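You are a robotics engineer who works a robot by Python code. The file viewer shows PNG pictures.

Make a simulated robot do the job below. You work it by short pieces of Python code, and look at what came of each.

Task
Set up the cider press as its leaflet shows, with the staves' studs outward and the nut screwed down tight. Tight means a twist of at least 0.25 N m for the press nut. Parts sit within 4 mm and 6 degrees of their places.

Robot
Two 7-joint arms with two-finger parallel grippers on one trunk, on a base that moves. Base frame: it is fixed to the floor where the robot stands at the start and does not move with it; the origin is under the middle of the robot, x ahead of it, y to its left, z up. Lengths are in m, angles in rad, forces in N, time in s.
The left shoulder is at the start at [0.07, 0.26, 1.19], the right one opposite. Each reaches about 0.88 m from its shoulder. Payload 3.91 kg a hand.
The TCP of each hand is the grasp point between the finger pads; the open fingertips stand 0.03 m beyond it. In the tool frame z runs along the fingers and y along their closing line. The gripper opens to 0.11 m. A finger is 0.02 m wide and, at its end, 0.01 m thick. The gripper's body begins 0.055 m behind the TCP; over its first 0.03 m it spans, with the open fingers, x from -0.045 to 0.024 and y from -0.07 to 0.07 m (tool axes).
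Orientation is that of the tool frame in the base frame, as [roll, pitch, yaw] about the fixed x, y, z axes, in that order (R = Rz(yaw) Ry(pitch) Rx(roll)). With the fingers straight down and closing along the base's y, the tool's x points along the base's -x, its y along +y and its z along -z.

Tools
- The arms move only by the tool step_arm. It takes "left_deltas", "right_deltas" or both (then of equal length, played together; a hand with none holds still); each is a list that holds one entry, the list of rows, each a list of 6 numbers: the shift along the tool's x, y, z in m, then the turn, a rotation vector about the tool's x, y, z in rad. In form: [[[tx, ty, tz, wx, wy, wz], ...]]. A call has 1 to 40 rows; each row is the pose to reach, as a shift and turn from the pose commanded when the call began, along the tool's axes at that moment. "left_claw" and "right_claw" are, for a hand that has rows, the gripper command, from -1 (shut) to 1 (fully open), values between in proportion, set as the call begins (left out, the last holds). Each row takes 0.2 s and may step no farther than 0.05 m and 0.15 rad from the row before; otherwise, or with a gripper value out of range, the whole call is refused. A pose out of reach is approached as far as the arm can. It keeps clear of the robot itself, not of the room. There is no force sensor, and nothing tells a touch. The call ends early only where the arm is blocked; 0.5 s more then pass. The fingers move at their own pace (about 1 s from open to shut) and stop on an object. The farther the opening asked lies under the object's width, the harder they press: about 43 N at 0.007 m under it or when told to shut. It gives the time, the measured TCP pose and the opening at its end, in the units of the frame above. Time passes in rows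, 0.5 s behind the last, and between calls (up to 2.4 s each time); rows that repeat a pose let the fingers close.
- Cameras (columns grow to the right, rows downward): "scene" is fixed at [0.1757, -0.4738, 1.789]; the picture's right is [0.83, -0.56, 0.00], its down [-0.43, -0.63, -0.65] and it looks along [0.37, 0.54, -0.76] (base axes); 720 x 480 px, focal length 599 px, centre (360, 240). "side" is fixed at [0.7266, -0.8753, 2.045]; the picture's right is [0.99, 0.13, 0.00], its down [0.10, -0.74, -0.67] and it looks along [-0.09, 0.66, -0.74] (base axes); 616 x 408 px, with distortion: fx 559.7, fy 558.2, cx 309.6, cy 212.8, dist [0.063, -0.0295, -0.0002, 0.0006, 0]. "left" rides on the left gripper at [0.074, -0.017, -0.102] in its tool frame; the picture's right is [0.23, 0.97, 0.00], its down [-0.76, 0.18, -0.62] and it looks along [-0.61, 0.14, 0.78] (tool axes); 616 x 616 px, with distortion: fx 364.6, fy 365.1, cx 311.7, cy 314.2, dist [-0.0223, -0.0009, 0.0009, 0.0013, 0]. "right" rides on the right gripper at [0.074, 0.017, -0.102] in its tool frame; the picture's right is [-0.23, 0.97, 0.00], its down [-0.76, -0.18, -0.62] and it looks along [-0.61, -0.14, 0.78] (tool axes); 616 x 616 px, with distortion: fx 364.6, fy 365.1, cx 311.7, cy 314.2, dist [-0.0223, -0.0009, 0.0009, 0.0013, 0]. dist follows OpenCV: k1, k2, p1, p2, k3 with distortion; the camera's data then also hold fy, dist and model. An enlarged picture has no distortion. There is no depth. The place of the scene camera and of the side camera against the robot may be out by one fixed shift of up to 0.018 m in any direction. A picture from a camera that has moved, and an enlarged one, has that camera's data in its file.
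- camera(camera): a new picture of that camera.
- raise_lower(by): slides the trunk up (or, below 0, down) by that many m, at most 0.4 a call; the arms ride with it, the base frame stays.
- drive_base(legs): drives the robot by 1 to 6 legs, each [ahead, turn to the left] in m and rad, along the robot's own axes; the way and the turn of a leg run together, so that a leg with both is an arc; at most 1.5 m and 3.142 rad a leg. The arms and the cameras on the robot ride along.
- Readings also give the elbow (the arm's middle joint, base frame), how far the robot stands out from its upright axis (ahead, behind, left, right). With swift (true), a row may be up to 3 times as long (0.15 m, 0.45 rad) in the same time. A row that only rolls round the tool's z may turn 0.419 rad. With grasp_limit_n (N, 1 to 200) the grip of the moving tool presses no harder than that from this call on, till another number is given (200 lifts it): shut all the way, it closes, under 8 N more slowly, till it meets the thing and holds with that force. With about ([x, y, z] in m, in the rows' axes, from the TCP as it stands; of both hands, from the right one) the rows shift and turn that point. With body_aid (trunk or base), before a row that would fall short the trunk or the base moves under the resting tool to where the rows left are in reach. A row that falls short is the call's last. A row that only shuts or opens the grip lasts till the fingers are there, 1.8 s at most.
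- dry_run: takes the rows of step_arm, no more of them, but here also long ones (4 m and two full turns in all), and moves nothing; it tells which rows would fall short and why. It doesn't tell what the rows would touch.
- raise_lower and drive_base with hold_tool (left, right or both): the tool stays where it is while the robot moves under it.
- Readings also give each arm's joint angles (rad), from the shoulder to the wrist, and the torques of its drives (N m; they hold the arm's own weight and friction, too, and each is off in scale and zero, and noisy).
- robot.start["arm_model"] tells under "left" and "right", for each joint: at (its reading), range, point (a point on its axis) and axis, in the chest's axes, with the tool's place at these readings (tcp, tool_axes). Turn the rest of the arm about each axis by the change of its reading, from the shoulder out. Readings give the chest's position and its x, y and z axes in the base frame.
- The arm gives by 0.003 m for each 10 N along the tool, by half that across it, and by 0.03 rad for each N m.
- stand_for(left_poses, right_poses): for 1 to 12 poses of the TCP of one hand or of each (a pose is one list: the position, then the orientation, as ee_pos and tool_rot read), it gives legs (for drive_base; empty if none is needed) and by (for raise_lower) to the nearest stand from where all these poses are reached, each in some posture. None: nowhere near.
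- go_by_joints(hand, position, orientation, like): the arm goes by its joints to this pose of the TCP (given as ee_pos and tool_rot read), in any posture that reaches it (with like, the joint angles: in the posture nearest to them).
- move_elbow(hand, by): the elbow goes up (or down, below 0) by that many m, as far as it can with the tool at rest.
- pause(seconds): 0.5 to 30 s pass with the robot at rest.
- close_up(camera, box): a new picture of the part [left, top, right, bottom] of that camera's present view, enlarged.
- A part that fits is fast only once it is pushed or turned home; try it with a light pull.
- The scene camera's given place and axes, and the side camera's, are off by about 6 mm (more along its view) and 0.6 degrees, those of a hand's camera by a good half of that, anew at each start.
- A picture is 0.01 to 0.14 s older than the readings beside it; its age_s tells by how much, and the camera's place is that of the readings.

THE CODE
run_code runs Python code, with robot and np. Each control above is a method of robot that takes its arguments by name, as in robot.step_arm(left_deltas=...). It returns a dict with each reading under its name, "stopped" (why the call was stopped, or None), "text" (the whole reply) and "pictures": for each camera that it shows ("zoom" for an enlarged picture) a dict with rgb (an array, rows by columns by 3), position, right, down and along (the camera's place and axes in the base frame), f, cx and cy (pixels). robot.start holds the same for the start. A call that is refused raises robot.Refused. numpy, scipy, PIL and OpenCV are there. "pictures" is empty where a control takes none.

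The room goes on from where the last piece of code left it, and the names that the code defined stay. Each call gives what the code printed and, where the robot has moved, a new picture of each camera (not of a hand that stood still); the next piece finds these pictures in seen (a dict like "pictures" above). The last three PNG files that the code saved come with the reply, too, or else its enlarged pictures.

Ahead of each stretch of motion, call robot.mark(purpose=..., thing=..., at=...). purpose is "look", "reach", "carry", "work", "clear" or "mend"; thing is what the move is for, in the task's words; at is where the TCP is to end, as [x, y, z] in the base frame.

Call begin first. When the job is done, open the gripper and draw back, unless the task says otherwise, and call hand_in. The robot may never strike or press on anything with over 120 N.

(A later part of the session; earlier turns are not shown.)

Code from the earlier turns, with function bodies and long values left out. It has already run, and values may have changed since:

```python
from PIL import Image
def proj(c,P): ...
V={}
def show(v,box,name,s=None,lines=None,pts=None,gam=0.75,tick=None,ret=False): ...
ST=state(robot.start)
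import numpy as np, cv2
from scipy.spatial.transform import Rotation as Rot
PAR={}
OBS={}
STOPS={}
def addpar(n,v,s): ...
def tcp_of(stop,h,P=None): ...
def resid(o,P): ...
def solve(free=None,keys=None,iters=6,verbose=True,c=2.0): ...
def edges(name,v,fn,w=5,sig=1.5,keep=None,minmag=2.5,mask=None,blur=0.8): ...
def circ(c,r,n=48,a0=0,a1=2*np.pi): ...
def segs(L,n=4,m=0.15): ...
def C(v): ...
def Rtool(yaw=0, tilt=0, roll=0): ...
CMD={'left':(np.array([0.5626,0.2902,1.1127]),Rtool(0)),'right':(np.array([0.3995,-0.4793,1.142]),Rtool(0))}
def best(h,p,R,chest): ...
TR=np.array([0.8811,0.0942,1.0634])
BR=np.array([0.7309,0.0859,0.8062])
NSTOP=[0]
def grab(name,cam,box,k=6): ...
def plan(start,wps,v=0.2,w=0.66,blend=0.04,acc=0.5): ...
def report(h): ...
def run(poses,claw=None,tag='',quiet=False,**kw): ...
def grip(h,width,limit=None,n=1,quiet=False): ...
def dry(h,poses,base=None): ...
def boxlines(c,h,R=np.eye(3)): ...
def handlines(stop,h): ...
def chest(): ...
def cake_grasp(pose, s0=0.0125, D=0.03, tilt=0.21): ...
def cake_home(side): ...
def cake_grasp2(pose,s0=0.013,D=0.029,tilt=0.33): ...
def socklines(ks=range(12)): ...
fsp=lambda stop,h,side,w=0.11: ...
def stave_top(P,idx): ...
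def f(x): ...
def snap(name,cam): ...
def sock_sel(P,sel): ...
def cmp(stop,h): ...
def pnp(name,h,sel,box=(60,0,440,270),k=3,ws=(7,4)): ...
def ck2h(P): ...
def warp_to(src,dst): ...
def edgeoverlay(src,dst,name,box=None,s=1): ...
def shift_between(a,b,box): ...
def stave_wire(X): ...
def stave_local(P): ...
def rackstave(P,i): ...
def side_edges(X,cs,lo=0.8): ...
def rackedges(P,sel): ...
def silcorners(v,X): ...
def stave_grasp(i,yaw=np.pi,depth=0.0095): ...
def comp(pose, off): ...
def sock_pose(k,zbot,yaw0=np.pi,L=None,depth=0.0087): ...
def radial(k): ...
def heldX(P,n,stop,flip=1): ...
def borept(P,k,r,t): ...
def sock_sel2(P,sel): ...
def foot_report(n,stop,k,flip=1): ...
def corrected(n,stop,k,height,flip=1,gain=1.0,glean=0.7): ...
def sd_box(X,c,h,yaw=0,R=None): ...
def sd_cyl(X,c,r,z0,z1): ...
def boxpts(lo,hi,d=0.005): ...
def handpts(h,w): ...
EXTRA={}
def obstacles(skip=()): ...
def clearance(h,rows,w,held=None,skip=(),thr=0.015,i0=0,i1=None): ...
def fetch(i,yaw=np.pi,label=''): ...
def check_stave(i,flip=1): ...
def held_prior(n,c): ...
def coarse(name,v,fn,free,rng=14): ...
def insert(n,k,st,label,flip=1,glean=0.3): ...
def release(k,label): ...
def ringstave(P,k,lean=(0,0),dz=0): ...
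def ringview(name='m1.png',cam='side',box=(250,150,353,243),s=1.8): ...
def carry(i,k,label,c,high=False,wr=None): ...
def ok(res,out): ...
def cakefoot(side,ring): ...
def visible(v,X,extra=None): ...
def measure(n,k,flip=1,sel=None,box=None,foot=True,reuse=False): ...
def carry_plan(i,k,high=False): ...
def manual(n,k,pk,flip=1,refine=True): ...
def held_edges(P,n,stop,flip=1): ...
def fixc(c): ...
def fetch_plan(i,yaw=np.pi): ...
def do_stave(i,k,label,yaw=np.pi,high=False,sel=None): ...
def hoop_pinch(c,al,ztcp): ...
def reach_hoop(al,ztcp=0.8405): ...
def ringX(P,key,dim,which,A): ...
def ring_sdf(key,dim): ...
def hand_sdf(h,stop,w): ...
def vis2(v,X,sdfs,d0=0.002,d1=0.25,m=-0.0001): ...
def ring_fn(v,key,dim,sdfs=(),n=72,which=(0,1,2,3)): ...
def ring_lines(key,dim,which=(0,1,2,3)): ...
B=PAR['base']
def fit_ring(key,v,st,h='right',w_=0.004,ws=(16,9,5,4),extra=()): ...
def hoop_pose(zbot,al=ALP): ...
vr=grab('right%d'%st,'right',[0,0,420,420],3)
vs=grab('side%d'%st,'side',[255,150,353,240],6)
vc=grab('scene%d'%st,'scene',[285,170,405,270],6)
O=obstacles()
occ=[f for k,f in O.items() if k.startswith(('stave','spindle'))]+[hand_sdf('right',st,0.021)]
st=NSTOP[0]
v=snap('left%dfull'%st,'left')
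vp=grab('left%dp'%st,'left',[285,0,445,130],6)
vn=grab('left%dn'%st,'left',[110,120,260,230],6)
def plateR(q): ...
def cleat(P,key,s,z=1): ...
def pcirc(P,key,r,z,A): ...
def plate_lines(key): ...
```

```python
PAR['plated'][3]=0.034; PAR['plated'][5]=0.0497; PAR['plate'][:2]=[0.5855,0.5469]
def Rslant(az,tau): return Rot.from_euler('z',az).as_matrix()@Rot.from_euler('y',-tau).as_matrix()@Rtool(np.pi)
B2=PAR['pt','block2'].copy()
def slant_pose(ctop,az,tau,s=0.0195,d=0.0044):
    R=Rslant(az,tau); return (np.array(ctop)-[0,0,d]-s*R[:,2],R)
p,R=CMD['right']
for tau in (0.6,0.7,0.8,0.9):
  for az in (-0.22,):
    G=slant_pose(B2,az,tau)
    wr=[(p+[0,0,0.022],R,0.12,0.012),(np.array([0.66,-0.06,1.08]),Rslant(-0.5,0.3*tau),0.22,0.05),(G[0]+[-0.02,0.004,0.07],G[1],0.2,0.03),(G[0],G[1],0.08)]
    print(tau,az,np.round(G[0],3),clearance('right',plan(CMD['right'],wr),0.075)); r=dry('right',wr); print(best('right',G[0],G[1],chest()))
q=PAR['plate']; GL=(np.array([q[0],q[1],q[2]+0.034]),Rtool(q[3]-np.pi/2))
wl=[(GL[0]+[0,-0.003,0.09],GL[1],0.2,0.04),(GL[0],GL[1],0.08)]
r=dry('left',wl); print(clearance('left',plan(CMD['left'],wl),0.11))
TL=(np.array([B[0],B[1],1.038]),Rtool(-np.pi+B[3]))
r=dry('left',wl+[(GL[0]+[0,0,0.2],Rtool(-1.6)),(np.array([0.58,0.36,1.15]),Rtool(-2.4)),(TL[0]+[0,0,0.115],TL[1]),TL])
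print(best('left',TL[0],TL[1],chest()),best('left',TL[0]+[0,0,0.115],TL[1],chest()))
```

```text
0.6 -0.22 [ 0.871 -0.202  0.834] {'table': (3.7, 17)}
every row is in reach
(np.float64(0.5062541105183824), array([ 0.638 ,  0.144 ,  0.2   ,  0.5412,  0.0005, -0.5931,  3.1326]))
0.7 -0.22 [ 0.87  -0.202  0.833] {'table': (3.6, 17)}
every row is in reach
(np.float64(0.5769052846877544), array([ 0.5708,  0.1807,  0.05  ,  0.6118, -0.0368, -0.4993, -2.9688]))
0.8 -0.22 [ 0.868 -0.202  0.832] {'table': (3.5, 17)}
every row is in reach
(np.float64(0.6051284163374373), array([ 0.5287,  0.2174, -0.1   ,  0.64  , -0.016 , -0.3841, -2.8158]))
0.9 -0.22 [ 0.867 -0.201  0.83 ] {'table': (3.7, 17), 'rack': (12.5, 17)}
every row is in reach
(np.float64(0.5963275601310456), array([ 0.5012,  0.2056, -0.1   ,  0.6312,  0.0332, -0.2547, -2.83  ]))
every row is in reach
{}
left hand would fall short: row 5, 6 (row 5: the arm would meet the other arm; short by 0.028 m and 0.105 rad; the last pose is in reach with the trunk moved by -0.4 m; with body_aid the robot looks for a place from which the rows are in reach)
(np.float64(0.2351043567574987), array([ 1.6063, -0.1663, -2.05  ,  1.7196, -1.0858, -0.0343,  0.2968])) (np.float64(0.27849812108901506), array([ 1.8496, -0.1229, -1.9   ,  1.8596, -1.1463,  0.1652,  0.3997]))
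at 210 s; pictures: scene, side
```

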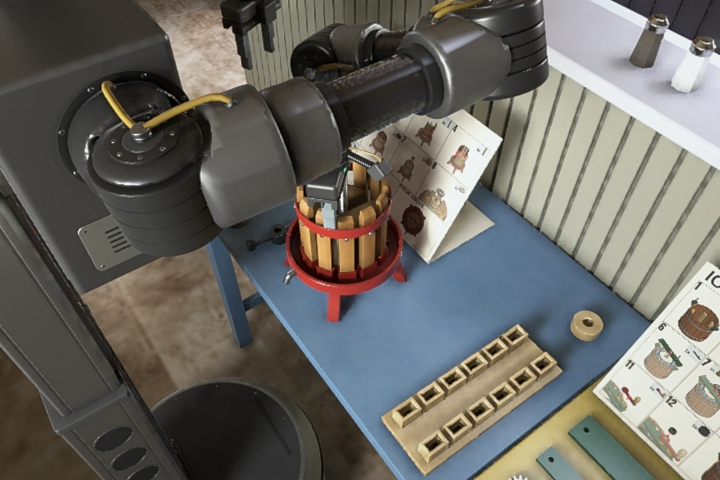

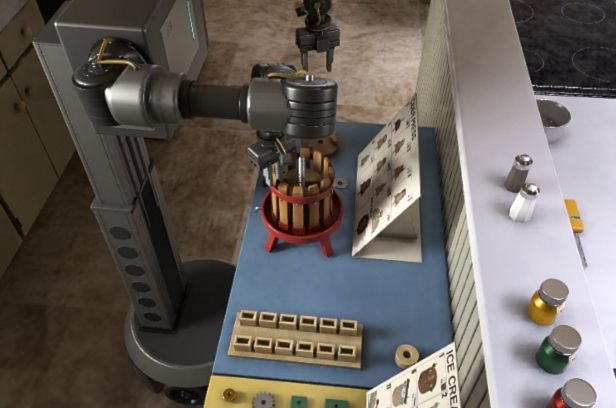

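```python
TAU=0.7
p,R=CMD['right']; G2=slant_pose(B2,-0.22,TAU,d=0.003)
wr=[(p+[0,0,0.024],R,0.12,0.012),(np.array([0.66,-0.06,1.08]),Rslant(-0.5,0.3*TAU),0.22,0.05),(G2[0]+[-0.02,0.004,0.07],G2[1],0.2,0.03),(G2[0],G2[1],0.07)]
for az in (0.5,0.9,1.3):
    T=slant_pose([B[0],B[1],1.048],az,TAU)
    r=dry('right',wr+[(G2[0]+[-0.03,0,0.1],G2[1]),(np.array([0.70,-0.05,1.08]),Rslant(0.5*az,TAU)),(T[0]+[0,0,0.07],T[1]),T]); print(az,best('right',T[0],T[1],chest()))
rr=plan(CMD['right'],wr); wl=[(GL[0]+[0,-0.002,0.08],GL[1],0.12,0.04),(GL[0],GL[1],0.06)]; rl=plan(CMD['left'],wl)
print(len(rr),len(rl),clearance('right',rr,0.075))
N=max(len(rr),len(rl)); rr+= [rr[-1]]*(N-len(rr)); rl+=[rl[-1]]*(N-len(rl))
robot.mark(purpose='reach',thing='plate',at=[float(x) for x in GL[0]])
run({'right':rr,'left':rl},{'right':0.075,'left':0.11},tag='to plate / block')
st=NSTOP[0]; vl=grab('left%d'%st,'left',[20,40,616,420],2.5)
show(C(vl),[0,0,1490,950],'m1.png',s=0.8,lines=plate_lines('plate'),gam=0.8)
```

```text
every row is in reach
0.5 (np.float64(0.1510628539512262), array([ 1.6154, -0.2151, -2.35  ,  2.302 , -1.315 , -1.1018,  0.5941]))
every row is in reach
0.9 (np.float64(0.23126903212427896), array([ 0.8677,  0.4806, -1.3   ,  2.282 , -1.1858, -0.969 , -1.1726]))
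every row is in reach
1.3 (np.float64(0.3399765339187586), array([ 0.8158,  0.5597, -1.15  ,  2.1733, -1.1006, -0.5714, -1.727 ]))
Traceback (most recent call last):
  File "code118", line 8, in <module>
    print(len(rr),len(rl),clearance('right',rr,0.075))
                          ~~~~~~~~~^^^^^^^^^^^^^^^^^^
  File "code77", line 37, in clearance
    d=f(X).min()
      ~^^^
  File "code77", line 23, in <lambda>
    'leaflet':lambda X:sd_box(X,(TL+BR)/2,np.array([0.21,0.15,0.003]),R=orth(np.array([(TR-TL)/0.418,(BR-TR)/0.298,np.cross((TR-TL)/0.418,(BR-TR)/0.298)]).T))}
                                 ~~^~~
ValueError: setting an array element with a sequence. The requested array has an inhomogeneous shape after 2 dimensions. The detected shape was (2, 3) + inhomogeneous part.
at 210 s; pictures: scene, side
```

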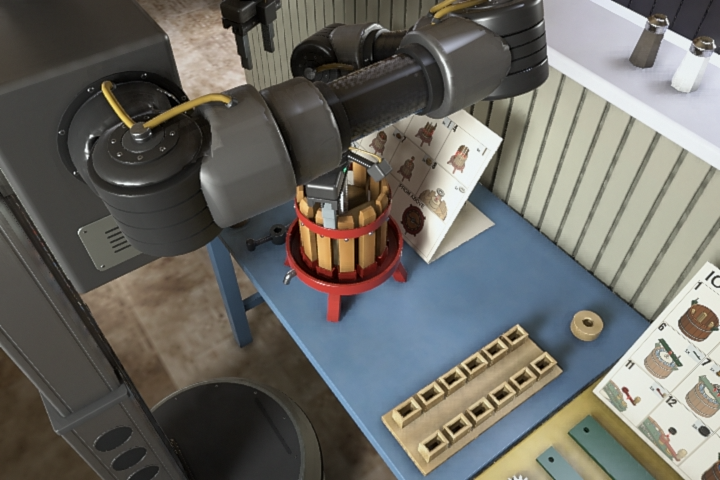

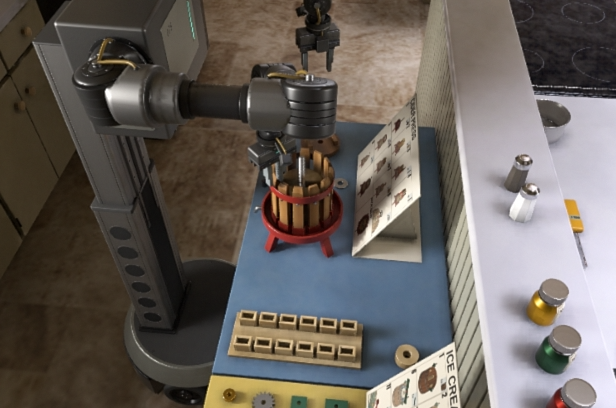

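```python
TLp=TL; TL=PAR['pt','TL'].copy(); print(TL,TR,BR,np.linalg.norm(TR-TL))
cl=clearance('right',rr,0.075); print(len(rr),len(rl),cl,clearance('left',rl,0.11))
assert all(v[0]>2 for v in cl.values())
N=max(len(rr),len(rl)); rr+= [rr[-1]]*(N-len(rr)); rl+=[rl[-1]]*(N-len(rl))
robot.mark(purpose='reach',thing='plate',at=[float(x) for x in GL[0]])
run({'right':rr,'left':rl},{'right':0.075,'left':0.11},tag='to plate / block')
st=NSTOP[0]; vl=grab('left%d'%st,'left',[20,40,616,420],2.5)
show(C(vl),[0,0,1490,950],'m1.png',s=0.8,lines=plate_lines('plate'),gam=0.8)
```

```text
[0.8661 0.512  1.0638] [0.8811 0.0942 1.0634] [0.7309 0.0859 0.8062] 0.4180248577064415
19 18 {'table': (5.0, 18)} {}
right t 214.0 p [ 0.8712 -0.2023  0.8353] err mm [ 1.5 -0.4  1. ] mrad [-4.   1.9 -1.6] w 0.0751 chest z 1.4132 
   q [ 1.023  0.415 -2.133  0.62  -0.159 -0.232 -0.857] tq [18.76  3.82  4.15 -1.68  1.38 -0.63  0.07]
left t 214.0 p [0.5857 0.5481 0.8501] err mm [ 0.2  1.2 -0.9] mrad [ 0.7  3.2 -2.1] w 0.1096 chest z 1.4132 
   q [ 1.183  0.717 -2.126  1.599 -0.761 -0.307  1.251] tq [17.24  2.87  4.32  1.69 -0.07 -0.2  -0.05]
at 214 s; pictures: scene, right, left, side, m1.png
```

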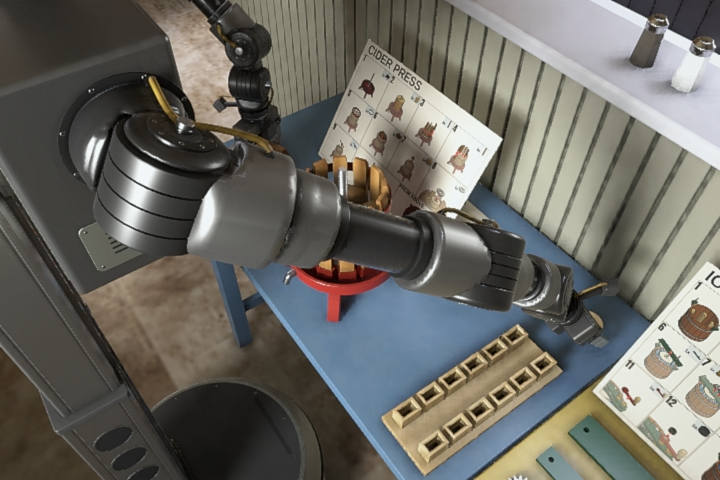

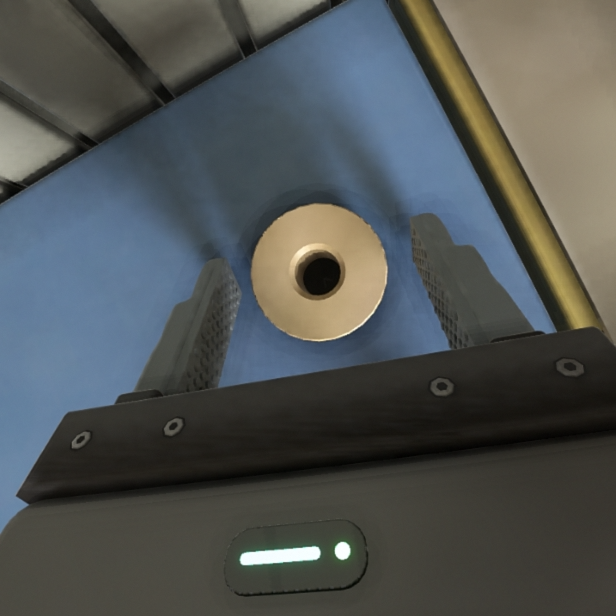

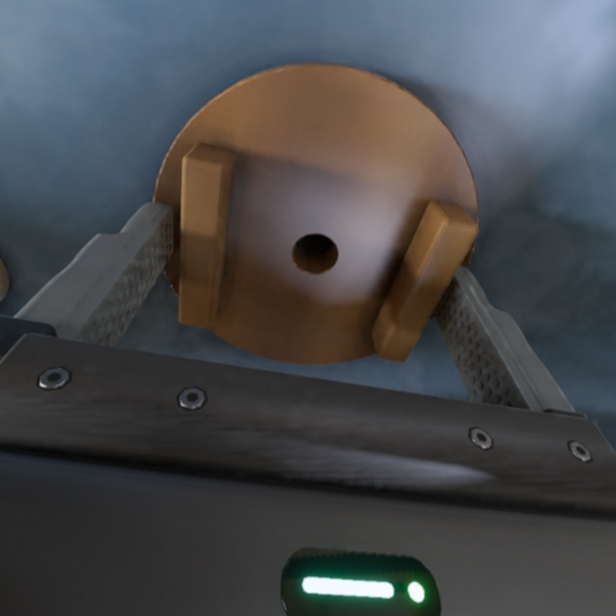

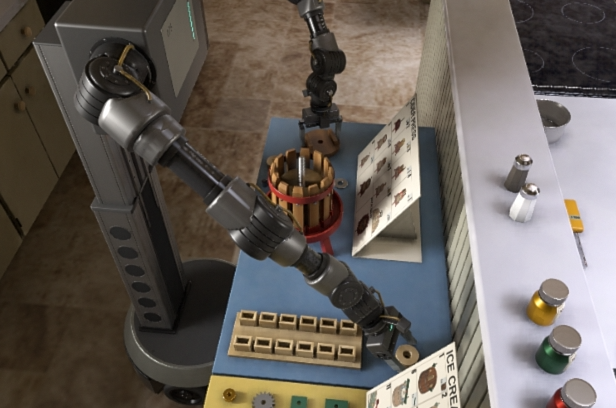

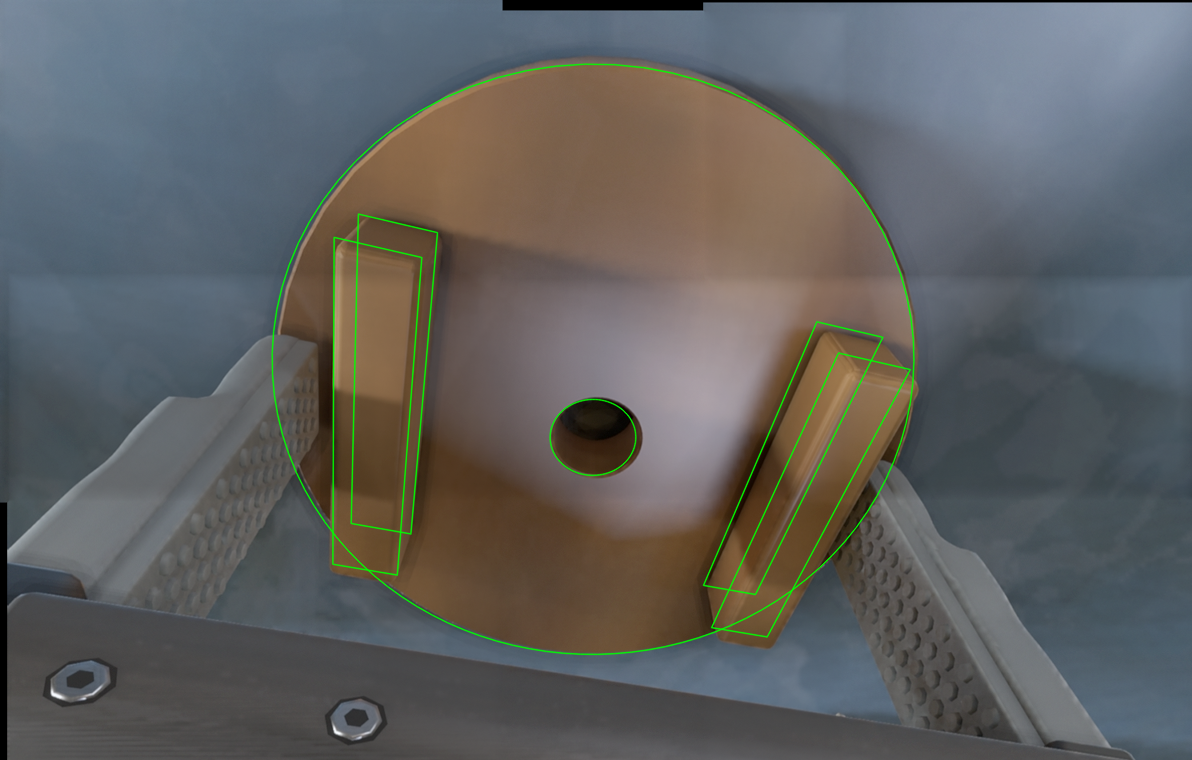

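```python
def plate_sdf(key):
    q=PAR[key].copy(); d=PAR['plated'].copy(); R=plateR(q)
    def f(Y):
        L=(Y-q[:3])@R; r=np.hypot(L[:,0],L[:,1]); a=np.stack([np.abs(r-0.5*(d[0]+d[1]))-0.5*(d[0]-d[1]),np.abs(L[:,2]+d[2]/2)-d[2]/2],1)
        o=[np.linalg.norm(np.maximum(a,0),axis=1)+np.minimum(a.max(1),0)]
        for s in(-1,1): o.append(sd_box(L,np.array([s*(d[4]+d[5])/2,0,d[6]/2]),np.array([(d[5]-d[4])/2,d[3],d[6]/2]),R=np.eye(3)))
        return np.min(o,0)
    return f
def plate_all(P,key):
    d=P['plated']; o=[pcirc(P,key,d[0],0,np.arange(60)*np.pi/30),pcirc(P,key,d[1]+0.0003,0,np.arange(16)*np.pi/8),pcirc(P,key,d[0],-d[2],np.arange(60)*np.pi/30)]
    for s in(-1,1):
        c=cleat(P,key,s); o.append(segs([[c[1],c[2]],[c[3],c[0]]],7,0.1)); o.append(segs([[c[0],c[1]],[c[2],c[3]]],3,0.25))
    return np.vstack([a[0] for a in o]),np.vstack([a[1] for a in o])
def plate_fn(v,key,sdfs=()):
    X,T=plate_all(PAR,key); idx=np.nonzero(vis2(v,X,[plate_sdf(key)]+list(sdfs)))[0]
    return lambda P: tuple(a[idx] for a in plate_all(P,key))
PAR['plated'][6]=0.018; PAR['plate'][:2]+=[0.0006,0.0003]
hs=hand_sdf('left',st,0.11)
for w in (8,5,4):
    f1=plate_fn(vl,'plate',[hs]); f0=plate_fn(vp,'plate')
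    edges(('e','pl1'),vl,f1,w=w); edges(('e','pl0'),vp,f0,w=w)
    solve(free=['plate','plated',('tcp',st,'left')],keys=[('e','pl1'),('e','pl0')],iters=4,verbose=False)
print(PAR['plate'],PAR['plated'],[np.median(np.abs(resid(OBS['e',k],PAR))) for k in('pl0','pl1')]); cmp(st,'left')
p,R=tcp_of(st,'left'); print('plate in tool',R.T@(PAR['plate'][:3]-p),R.T@plateR(PAR['plate']))
show(C(vl),[250,0,1250,900],'m1.png',s=1.2,pts=f1(PAR)[0],gam=0.8)
del OBS['e','pl1'],OBS['e','pl0']
```

```text
[0.5852 0.5471 0.8166 0.4251 0.0038 0.0035] [0.0658 0.0094 0.016  0.0339 0.036  0.0499 0.019 ] [np.float64(0.6397031252621784), np.float64(0.3638847931389928)]
88 left read [1.6 1.7 0.2] [0.2 1.9 0.1] cam [ 0.5 -1.3 -0.2] [-0.1 -1.5  0.2] cmd (array([1.4, 0.5, 1.1]), array([-0.5, -1.3,  2.2]))
plate in tool [0.0001 0.0013 0.0333] [[-0.009   1.     -0.0038]
 [ 1.      0.009   0.0006]
 [ 0.0006 -0.0038 -1.    ]]
at 214 s; pictures: m1.png
```

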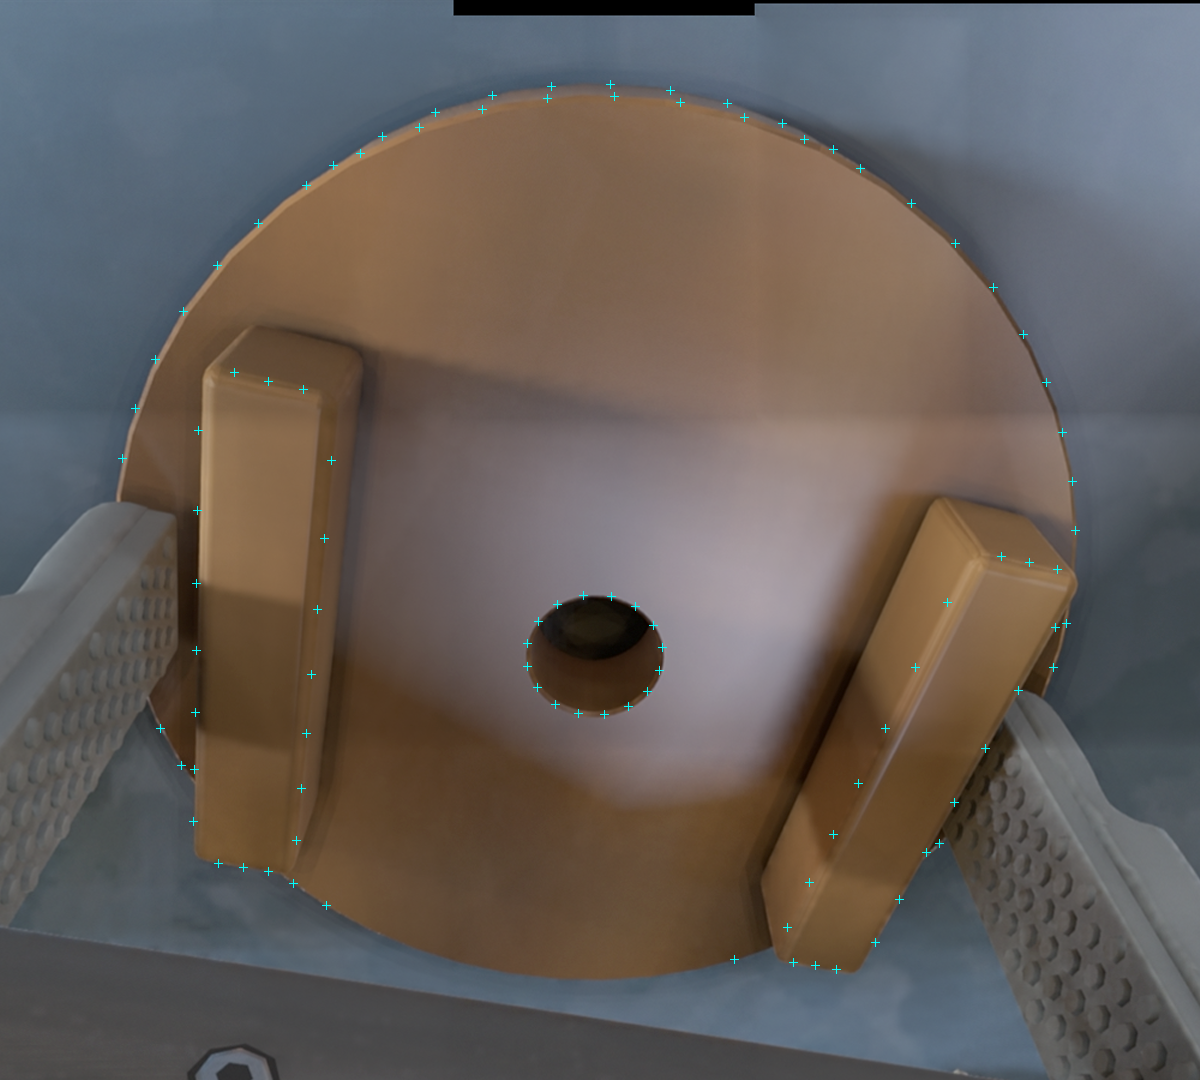

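```python
G=CMD['left']; y0=np.radians(25)-np.pi/2; y1=-np.pi+B[3]; Y=lambda s:Rtool(y0+s*(y1-y0))
PC=np.array([0.0001,0.0002,0.0333])
Tp=(np.array([0.577,0.172,1.0834+0.0493+0.006]),Y(1))
wl=[(G[0]+[0,0,0.04],G[1],0.08,0.015),(np.array([0.583,0.48,1.06]),Y(0.35),0.2,0.06),(np.array([0.58,0.33,1.155]),Y(0.72),0.2,0.05),(Tp[0]+[0,0.004,0.014],Tp[1],0.15,0.01),(Tp[0],Tp[1],0.05)]
rows=plan(CMD['left'],wl,w=0.7); A=np.linspace(0,2*np.pi,48)
PP=np.vstack([PC+np.stack([r*np.cos(A),r*np.sin(A),0*A+z],1) for r in(0.0095,0.02,0.03,0.04,0.05,0.058,0.0658) for z in(0,0.016)])
print(len(rows),clearance('left',rows,0.1,PP,i0=2)); r=dry('left',wl); assert 'every row' in r['text']
grip('left',0.0,limit=200); assert 0.096<ST['left']['w']<0.102
robot.mark(purpose='carry',thing='plate',at=[0.577,0.172,1.0373])
run({'left':rows},tag='plate over')
st=NSTOP[0]; vl=grab('left%d'%st,'left',[100,0,540,400],3); vs=grab('side%d'%st,'side',[255,105,353,215],6)
def held_plate(key,st):
    p,R=tcp_of(st,'left'); Rp=R@np.array([[0,1,0],[1,0,0],[0,0,-1.]]); nn=Rp[:,2]
    addpar(key,np.r_[p+R@PC,np.arctan2(Rp[1,0],Rp[0,0]),-nn[1],nn[0]],[0.002,0.002,0.002,0.02,0.02,0.02])
held_plate('plate1',st)
ringl=ring_lines('hoop3','hoopd',(1,3))+[ringstave(PAR,k)[0][[0,1,2,3,0]] for k in range(12)]+[circ(PAR['pt','spin'],0.0055)[0]]
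show(C(vl),[0,0,1320,1200],'m1.png',s=0.9,lines=plate_lines('plate1')[1::2]+plate_lines('plate1')[4:]+ringl,gam=0.7)
show(C(vs),[0,0,588,660],'m2.png',s=1.6,lines=plate_lines('plate1')[4:]+ringl[-1:])
```

```text
19 {'spindle': (6.6, 18)}
every row is in reach
left t 215.0 p [0.5856 0.5473 0.8513] err mm [0.1 0.4 0.3] mrad [ 1.6  1.4 -0.1] w 0.0992 chest z 1.4132 
   q [ 1.185  0.719 -2.126  1.6   -0.763 -0.309  1.253] tq [17.02  2.53  4.42  1.38 -0.38 -0.15  0.  ]
left t 219.3 p [0.5756 0.1731 1.1389] err mm [-1.4  1.1  0.2] mrad [ 0.4 -1.   0.7] w 0.0992 chest z 1.4136 
   q [ 1.805 -0.124 -1.892  1.848 -1.173  0.131  0.389] tq [20.13  2.19  6.93 -1.43 -0.18 -0.04 -0.08]
at 219 s; pictures: scene, left, side, m1.png, m2.png
```

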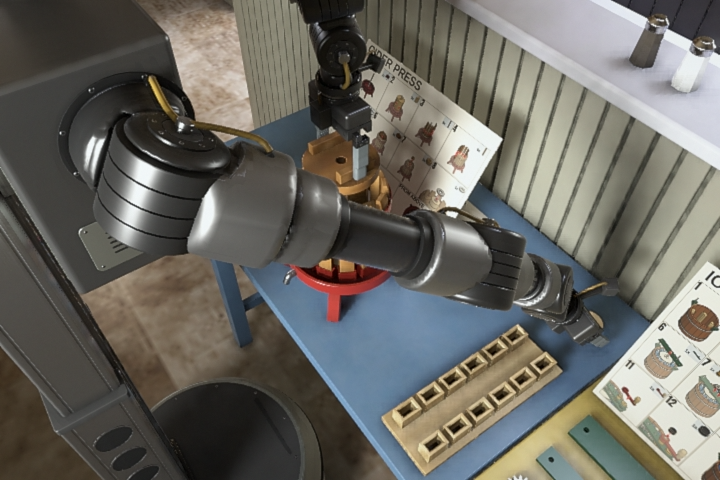

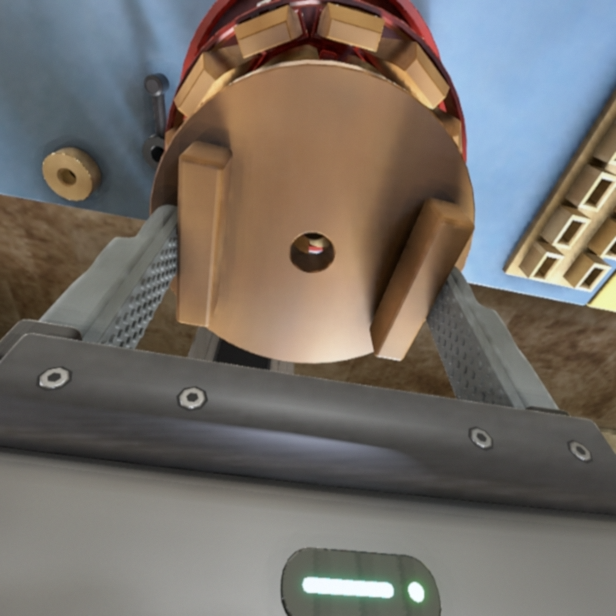

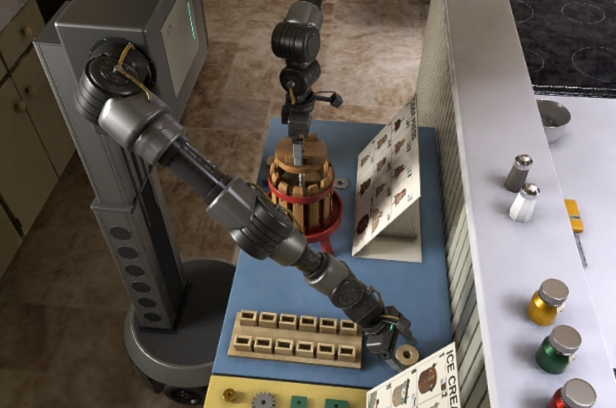

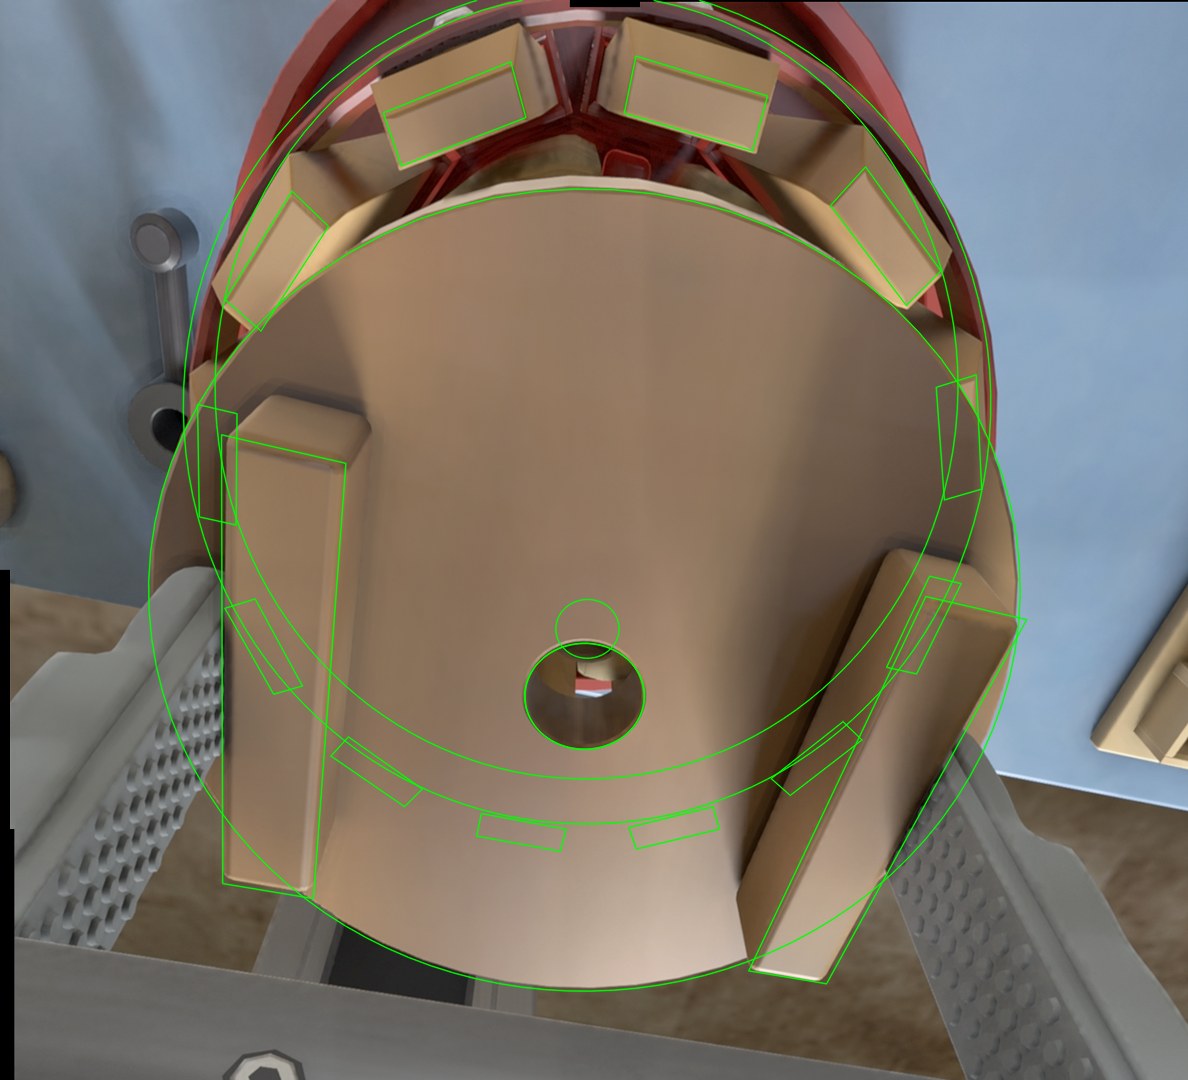

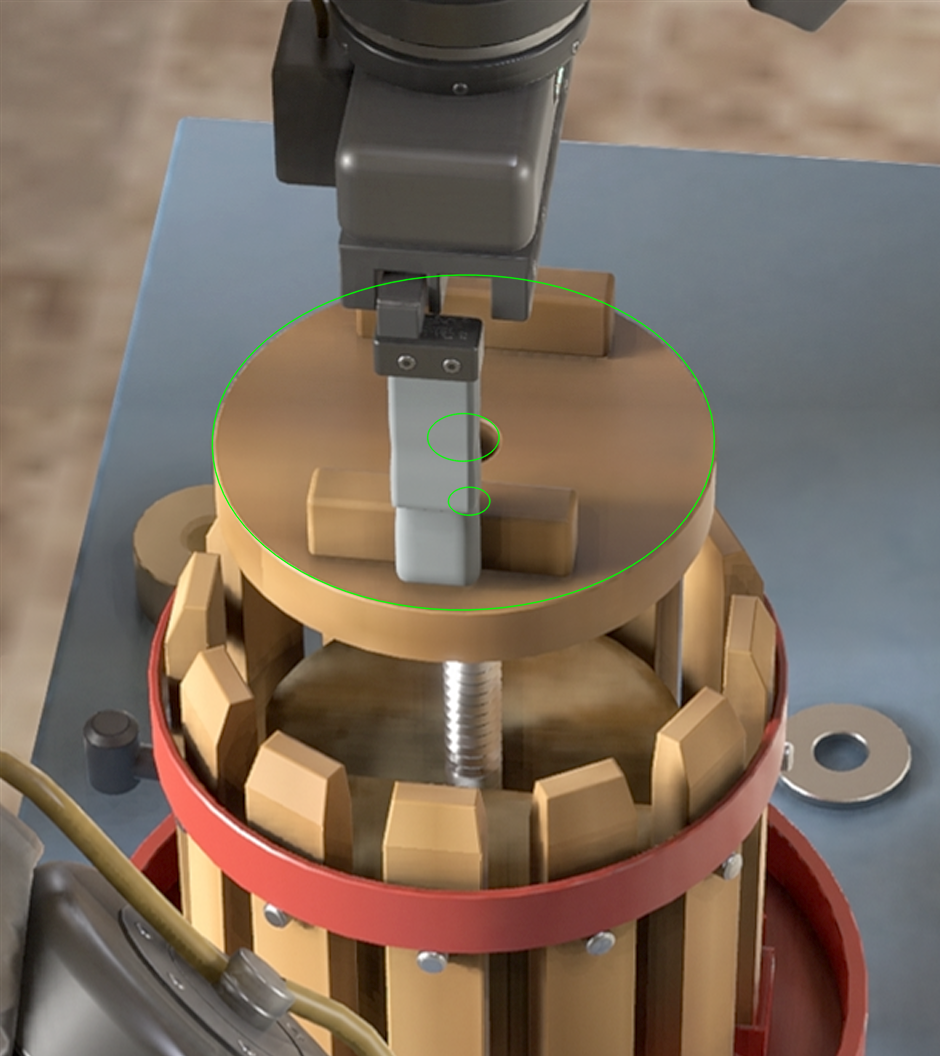

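```python
def tops_all(P):
    o=[]
    for k in range(12):
        X=ringstave(P,k)[0]; o.append(segs([[X[j],X[(j+1)%4]] for j in range(4)],3,0.25))
    return np.vstack([a[0] for a in o]),np.vstack([a[1] for a in o])
def tops_fn(v,sdfs):
    X,T=tops_all(PAR); idx=np.nonzero(vis2(v,X,list(sdfs),m=0.001))[0]
    return lambda P: tuple(a[idx] for a in tops_all(P))
hs=hand_sdf('left',st,0.0992)
for w in (7,4,3):
    f1=plate_fn(vl,'plate1',[hs]); f2=plate_fn(vs,'plate1',[hs]); f3=tops_fn(vl,[hs,plate_sdf('plate1')])
    edges(('e','pl1'),vl,f1,w=w); edges(('e','pl2'),vs,f2,w=w); edges(('e','pl3'),vl,f3,w=w)
    solve(free=['plate1',('tcp',st,'left')],keys=[('e','pl1'),('e','pl2'),('e','pl3')],iters=4,verbose=False)
print(PAR['plate1'],[np.median(np.abs(resid(OBS['e',k],PAR))) for k in('pl1','pl2','pl3')]); cmp(st,'left')
p,R=tcp_of(st,'left'); print('plate in tool',R.T@(PAR['plate1'][:3]-p),'spindle',PAR['pt','spin'])
for k in('pl1','pl2','pl3'): del OBS['e',k]
```

```text
[ 0.5762  0.1729  1.1035 -1.5659  0.0013 -0.0001] [np.float64(0.5880949141268568), np.float64(0.7175938487161813), np.float64(0.7189677983225955)]
90 left read [-0.4  0.2  1.4] [ 0.1 -0.6  0.4] cam [-0.5 -0.7  1.2] [0.7 0.7 1.7] cmd (array([ 1. , -0.9,  1.2]), array([-0.3,  0.3, -0.2]))
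plate in tool [0.0002 0.     0.0339] spindle [0.577  0.1722 1.0834]
at 219 s; pictures: none, as the robot has not moved
```

```python
p0,R0=CMD['left']; R1=Rot.from_euler('z',0.012).as_matrix()@R0; pc=p0+[0.0008,-0.0007,0]
robot.mark(purpose='carry',thing='plate',at=[float(x) for x in pc+[0,0,-0.1]])
run({'left':[(pc+[0,0,z],R1) for z in (-0.001,-0.003,-0.006,-0.010,-0.014)]},tag='thread plate')
e=ST['left']['p'][2]-CMD['left'][0][2]; print(e)
assert e<0.0025
zs=[-0.02,-0.032,-0.046,-0.06,-0.073,-0.084,-0.092,-0.097,-0.0995,-0.1005]
run({'left':[(pc+[0,0,z],R1) for z in zs]},tag='lower plate')
st=NSTOP[0]; vl=grab('left%d'%st,'left',[60,0,580,420],2.5)
held_plate('plate2',st); PAR['plate2'][2]-=0.0006
ringl=[ringstave(PAR,k)[0][[0,1,2,3,0]] for k in range(12)]+[circ(PAR['pt','spin'],0.0055)[0]]
show(C(vl),[0,0,1300,1050],'m1.png',s=0.9,lines=plate_lines('plate2')[1::2]+plate_lines('plate2')[4:]+ringl,gam=0.7); print(PAR['plate2'])
```

```text
left t 220.7 p [0.5781 0.1707 1.1252] err mm [ 0.3 -0.6  0.5] mrad [ 2.6  1.1 -1.3] w 0.0992 chest z 1.4142 
   q [ 1.778 -0.133 -1.911  1.826 -1.166  0.11   0.382] tq [19.43  1.72  6.74 -1.36 -0.03 -0.26 -0.06]
0.000500000000000167
left t 222.8 p [0.5773 0.1707 1.0451] err mm [-0.5 -0.6  6.9] mrad [ 0.6  1.  -3.3] w 0.0992 chest z 1.4141 
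   q [ 1.613 -0.164 -2.026  1.719 -1.108 -0.024  0.302] tq [12.86 -0.91  3.24 -0.8   0.29 -0.24 -0.1 ]
[ 0.5773  0.171   1.0103 -1.5441  0.0002  0.0001]
at 223 s; pictures: scene, left, side, m1.png
```

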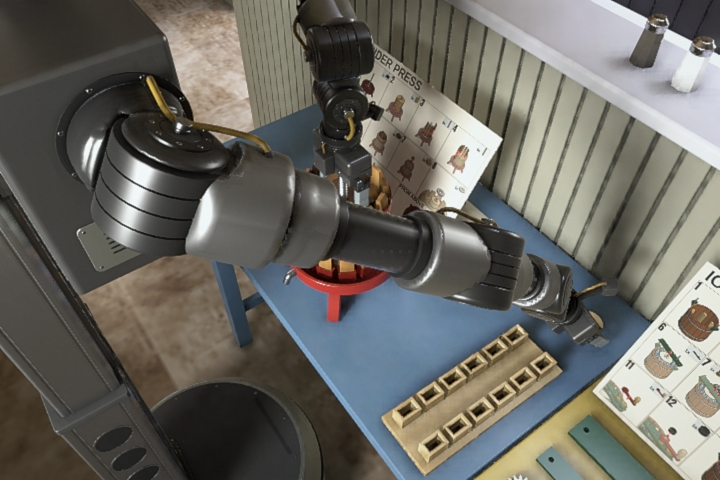

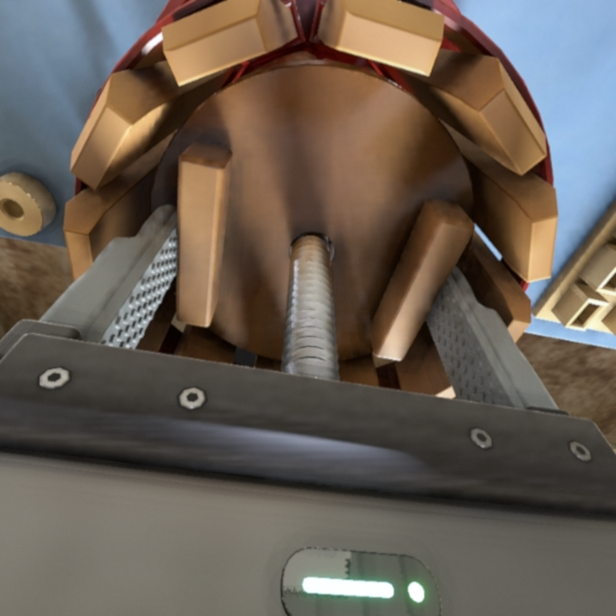

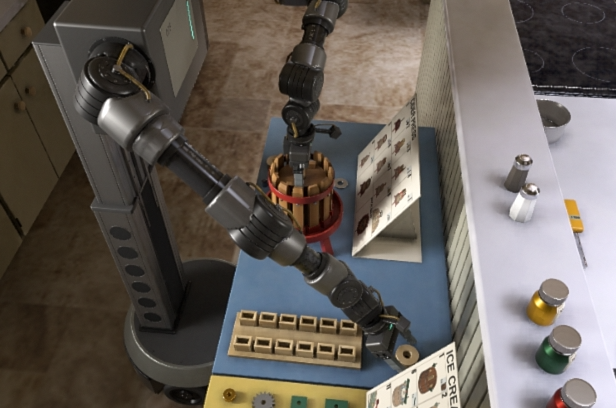

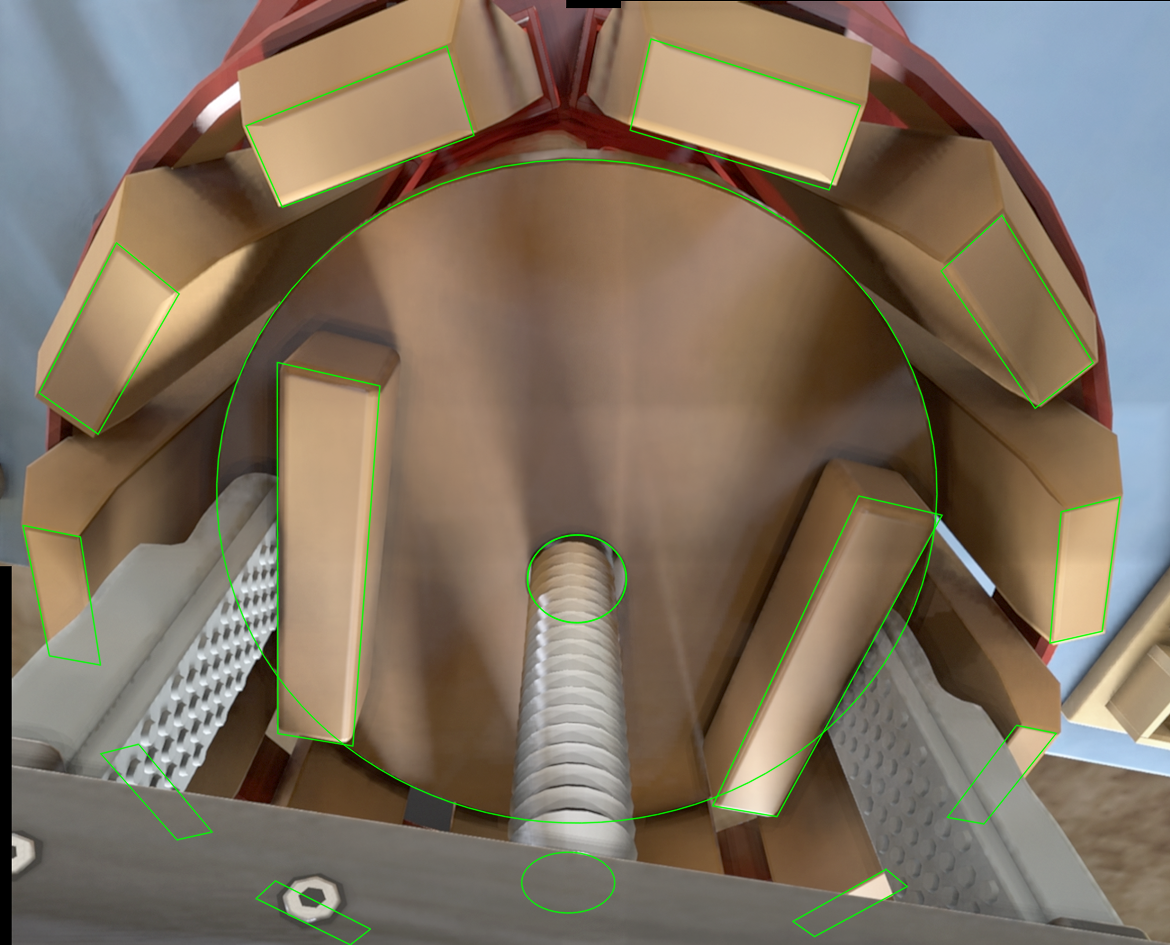

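```python
names=[k for k,f in list(globals().items()) if callable(f) and ('cake' in k.lower() or 'ck' in k.lower()[:2])]
print(names)
print(list(V.keys())[-16:])
def halfl(z,r=0.0638,g=0.0097):
    o=[]
    for s in(-1,1):
        a0=np.arcsin(g/r); A=np.linspace(a0,np.pi-a0,40)*s+B[3]; X=np.stack([B[0]+r*np.cos(A),B[1]+r*np.sin(A),0*A+z],1); o.append(np.vstack([X,X[:1]]))
    return o
k1=[k for k in V if k.startswith('right8')]; print(k1)
va=V[k1[-1]]; vb=V['side90']
show(C(va),[150,250,950,1050],'m1.png',s=1.4,lines=halfl(0.988)+halfl(0.994),gam=0.7)
show(C(vb),[80,380,520,660],'m2.png',s=2.6,lines=halfl(0.988)+halfl(0.994),gam=0.7)
```

```text
['cake_pts', 'ckfn', 'cake_grasp', 'cake_home', 'cake_grasp2', 'ck2h', 'cakefoot']
['right77', 'right79', 'right82', 'right84', 'side84', 'right85', 'right87', 'side87', 'scene87', 'left87full', 'left87p', 'left87n', 'left88', 'left90', 'side90', 'left92']
['right8', 'right82', 'right84', 'right85', 'right87']
at 223 s; pictures: m1.png, m2.png
```

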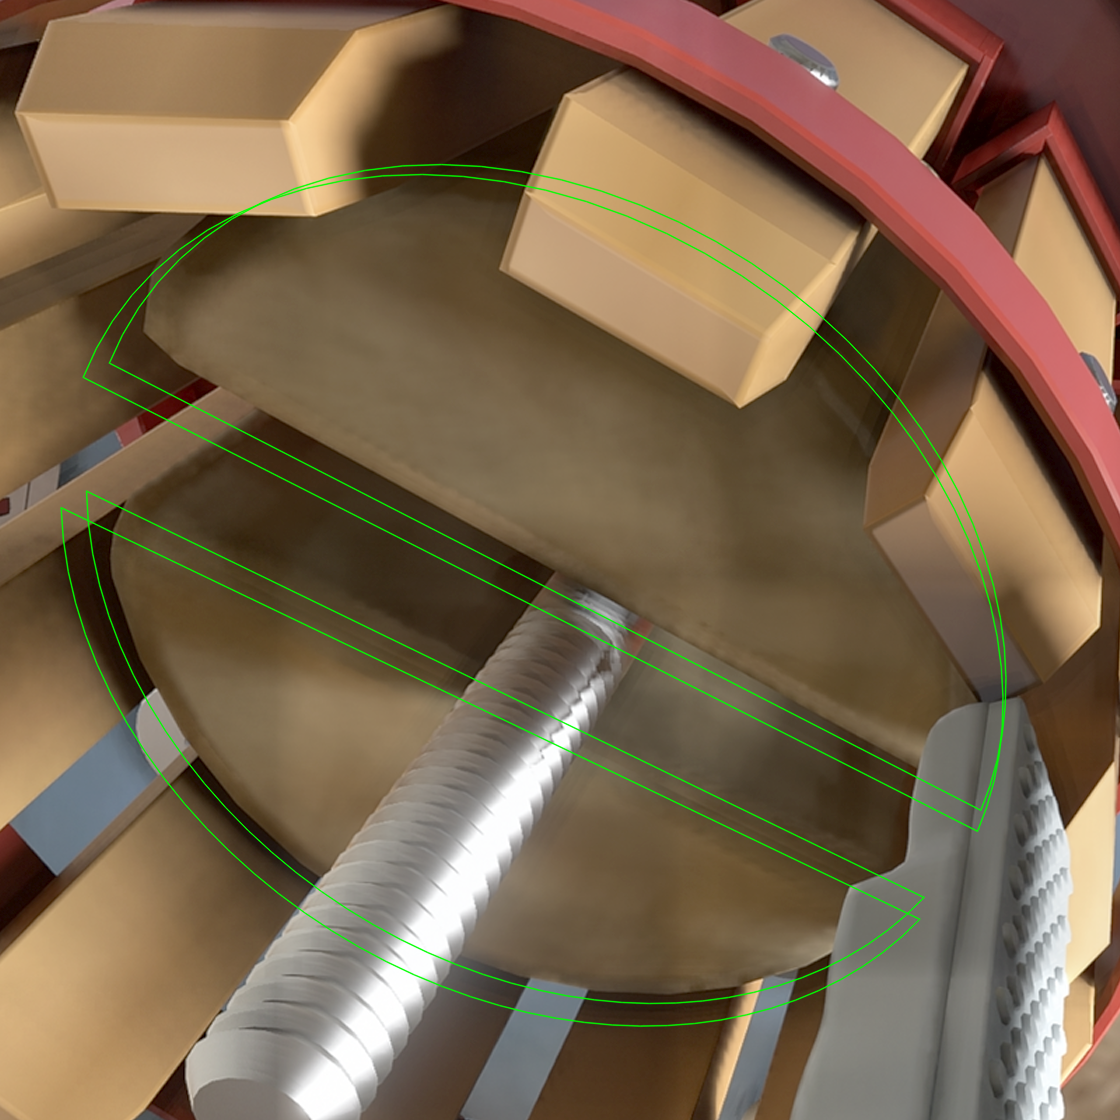

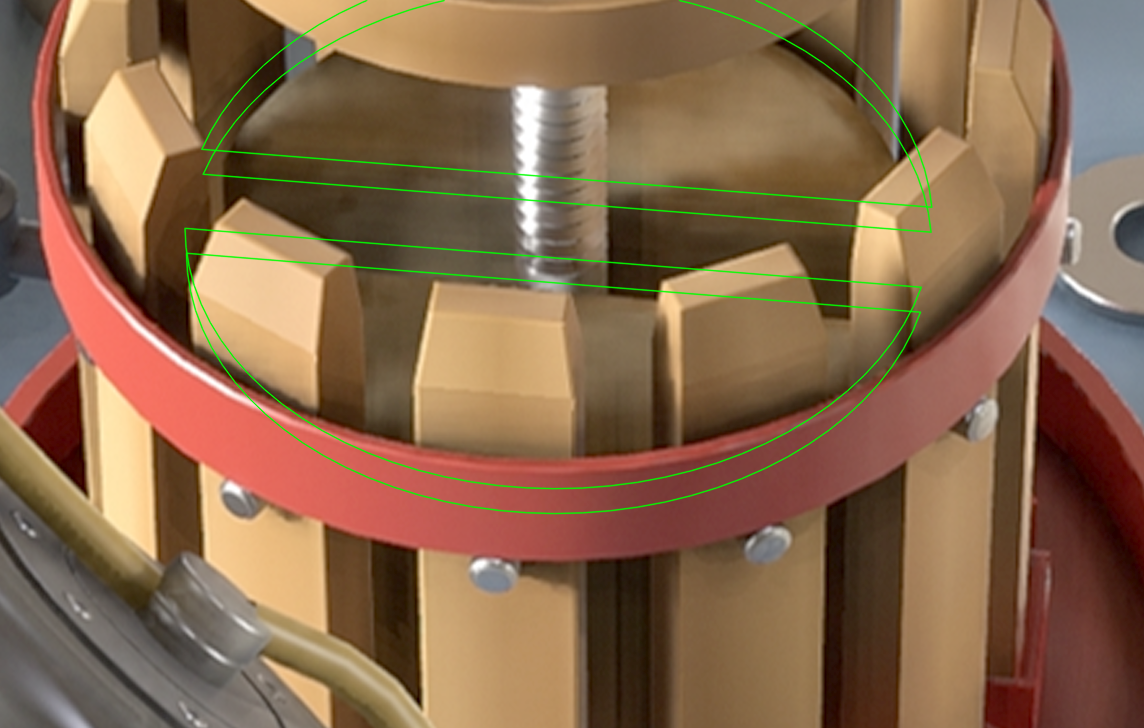

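```python
st=NSTOP[0]
vs=grab('side%d'%st,'side',[262,120,342,215],6); vc=grab('scene%d'%st,'scene',[295,130,395,215],6)
Ls=plate_lines('plate2')[4:5]+[circ(PAR['pt','spin'],0.0055)[0]]
show(C(vs),[0,0,480,570],'m1.png',s=2.1,gam=0.7,lines=Ls); show(C(vc),[0,0,600,510],'m2.png',s=2,gam=0.6,lines=Ls)
print(STOPS[st]['left'])
```

```text
{'p': array([0.5772, 0.1712, 1.0442]), 'R': array([[ 0.9996,  0.0267, -0.0001],
       [ 0.0267, -0.9996,  0.0002],
       [-0.0001, -0.0002, -1.    ]]), 'w': 0.0992, 'q': array([ 1.613, -0.164, -2.026,  1.719, -1.108, -0.024,  0.302]), 'tq': array([12.86, -0.91,  3.24, -0.8 ,  0.29, -0.24, -0.1 ]), 'p_read': array([0.5773, 0.1707, 1.0451]), 'R_read': array([[ 0.9997,  0.026 , -0.001 ],
       [ 0.026 , -0.9997,  0.0006],
       [-0.001 , -0.0006, -1.    ]]), 'p_cam': array([0.5772, 0.1717, 1.0433]), 'R_cam': array([[ 0.9996,  0.0274,  0.0009],
       [ 0.0274, -0.9996, -0.0002],
       [ 0.0009,  0.0002, -1.    ]]), 'fused': True}
at 223 s; pictures: m1.png, m2.png
```

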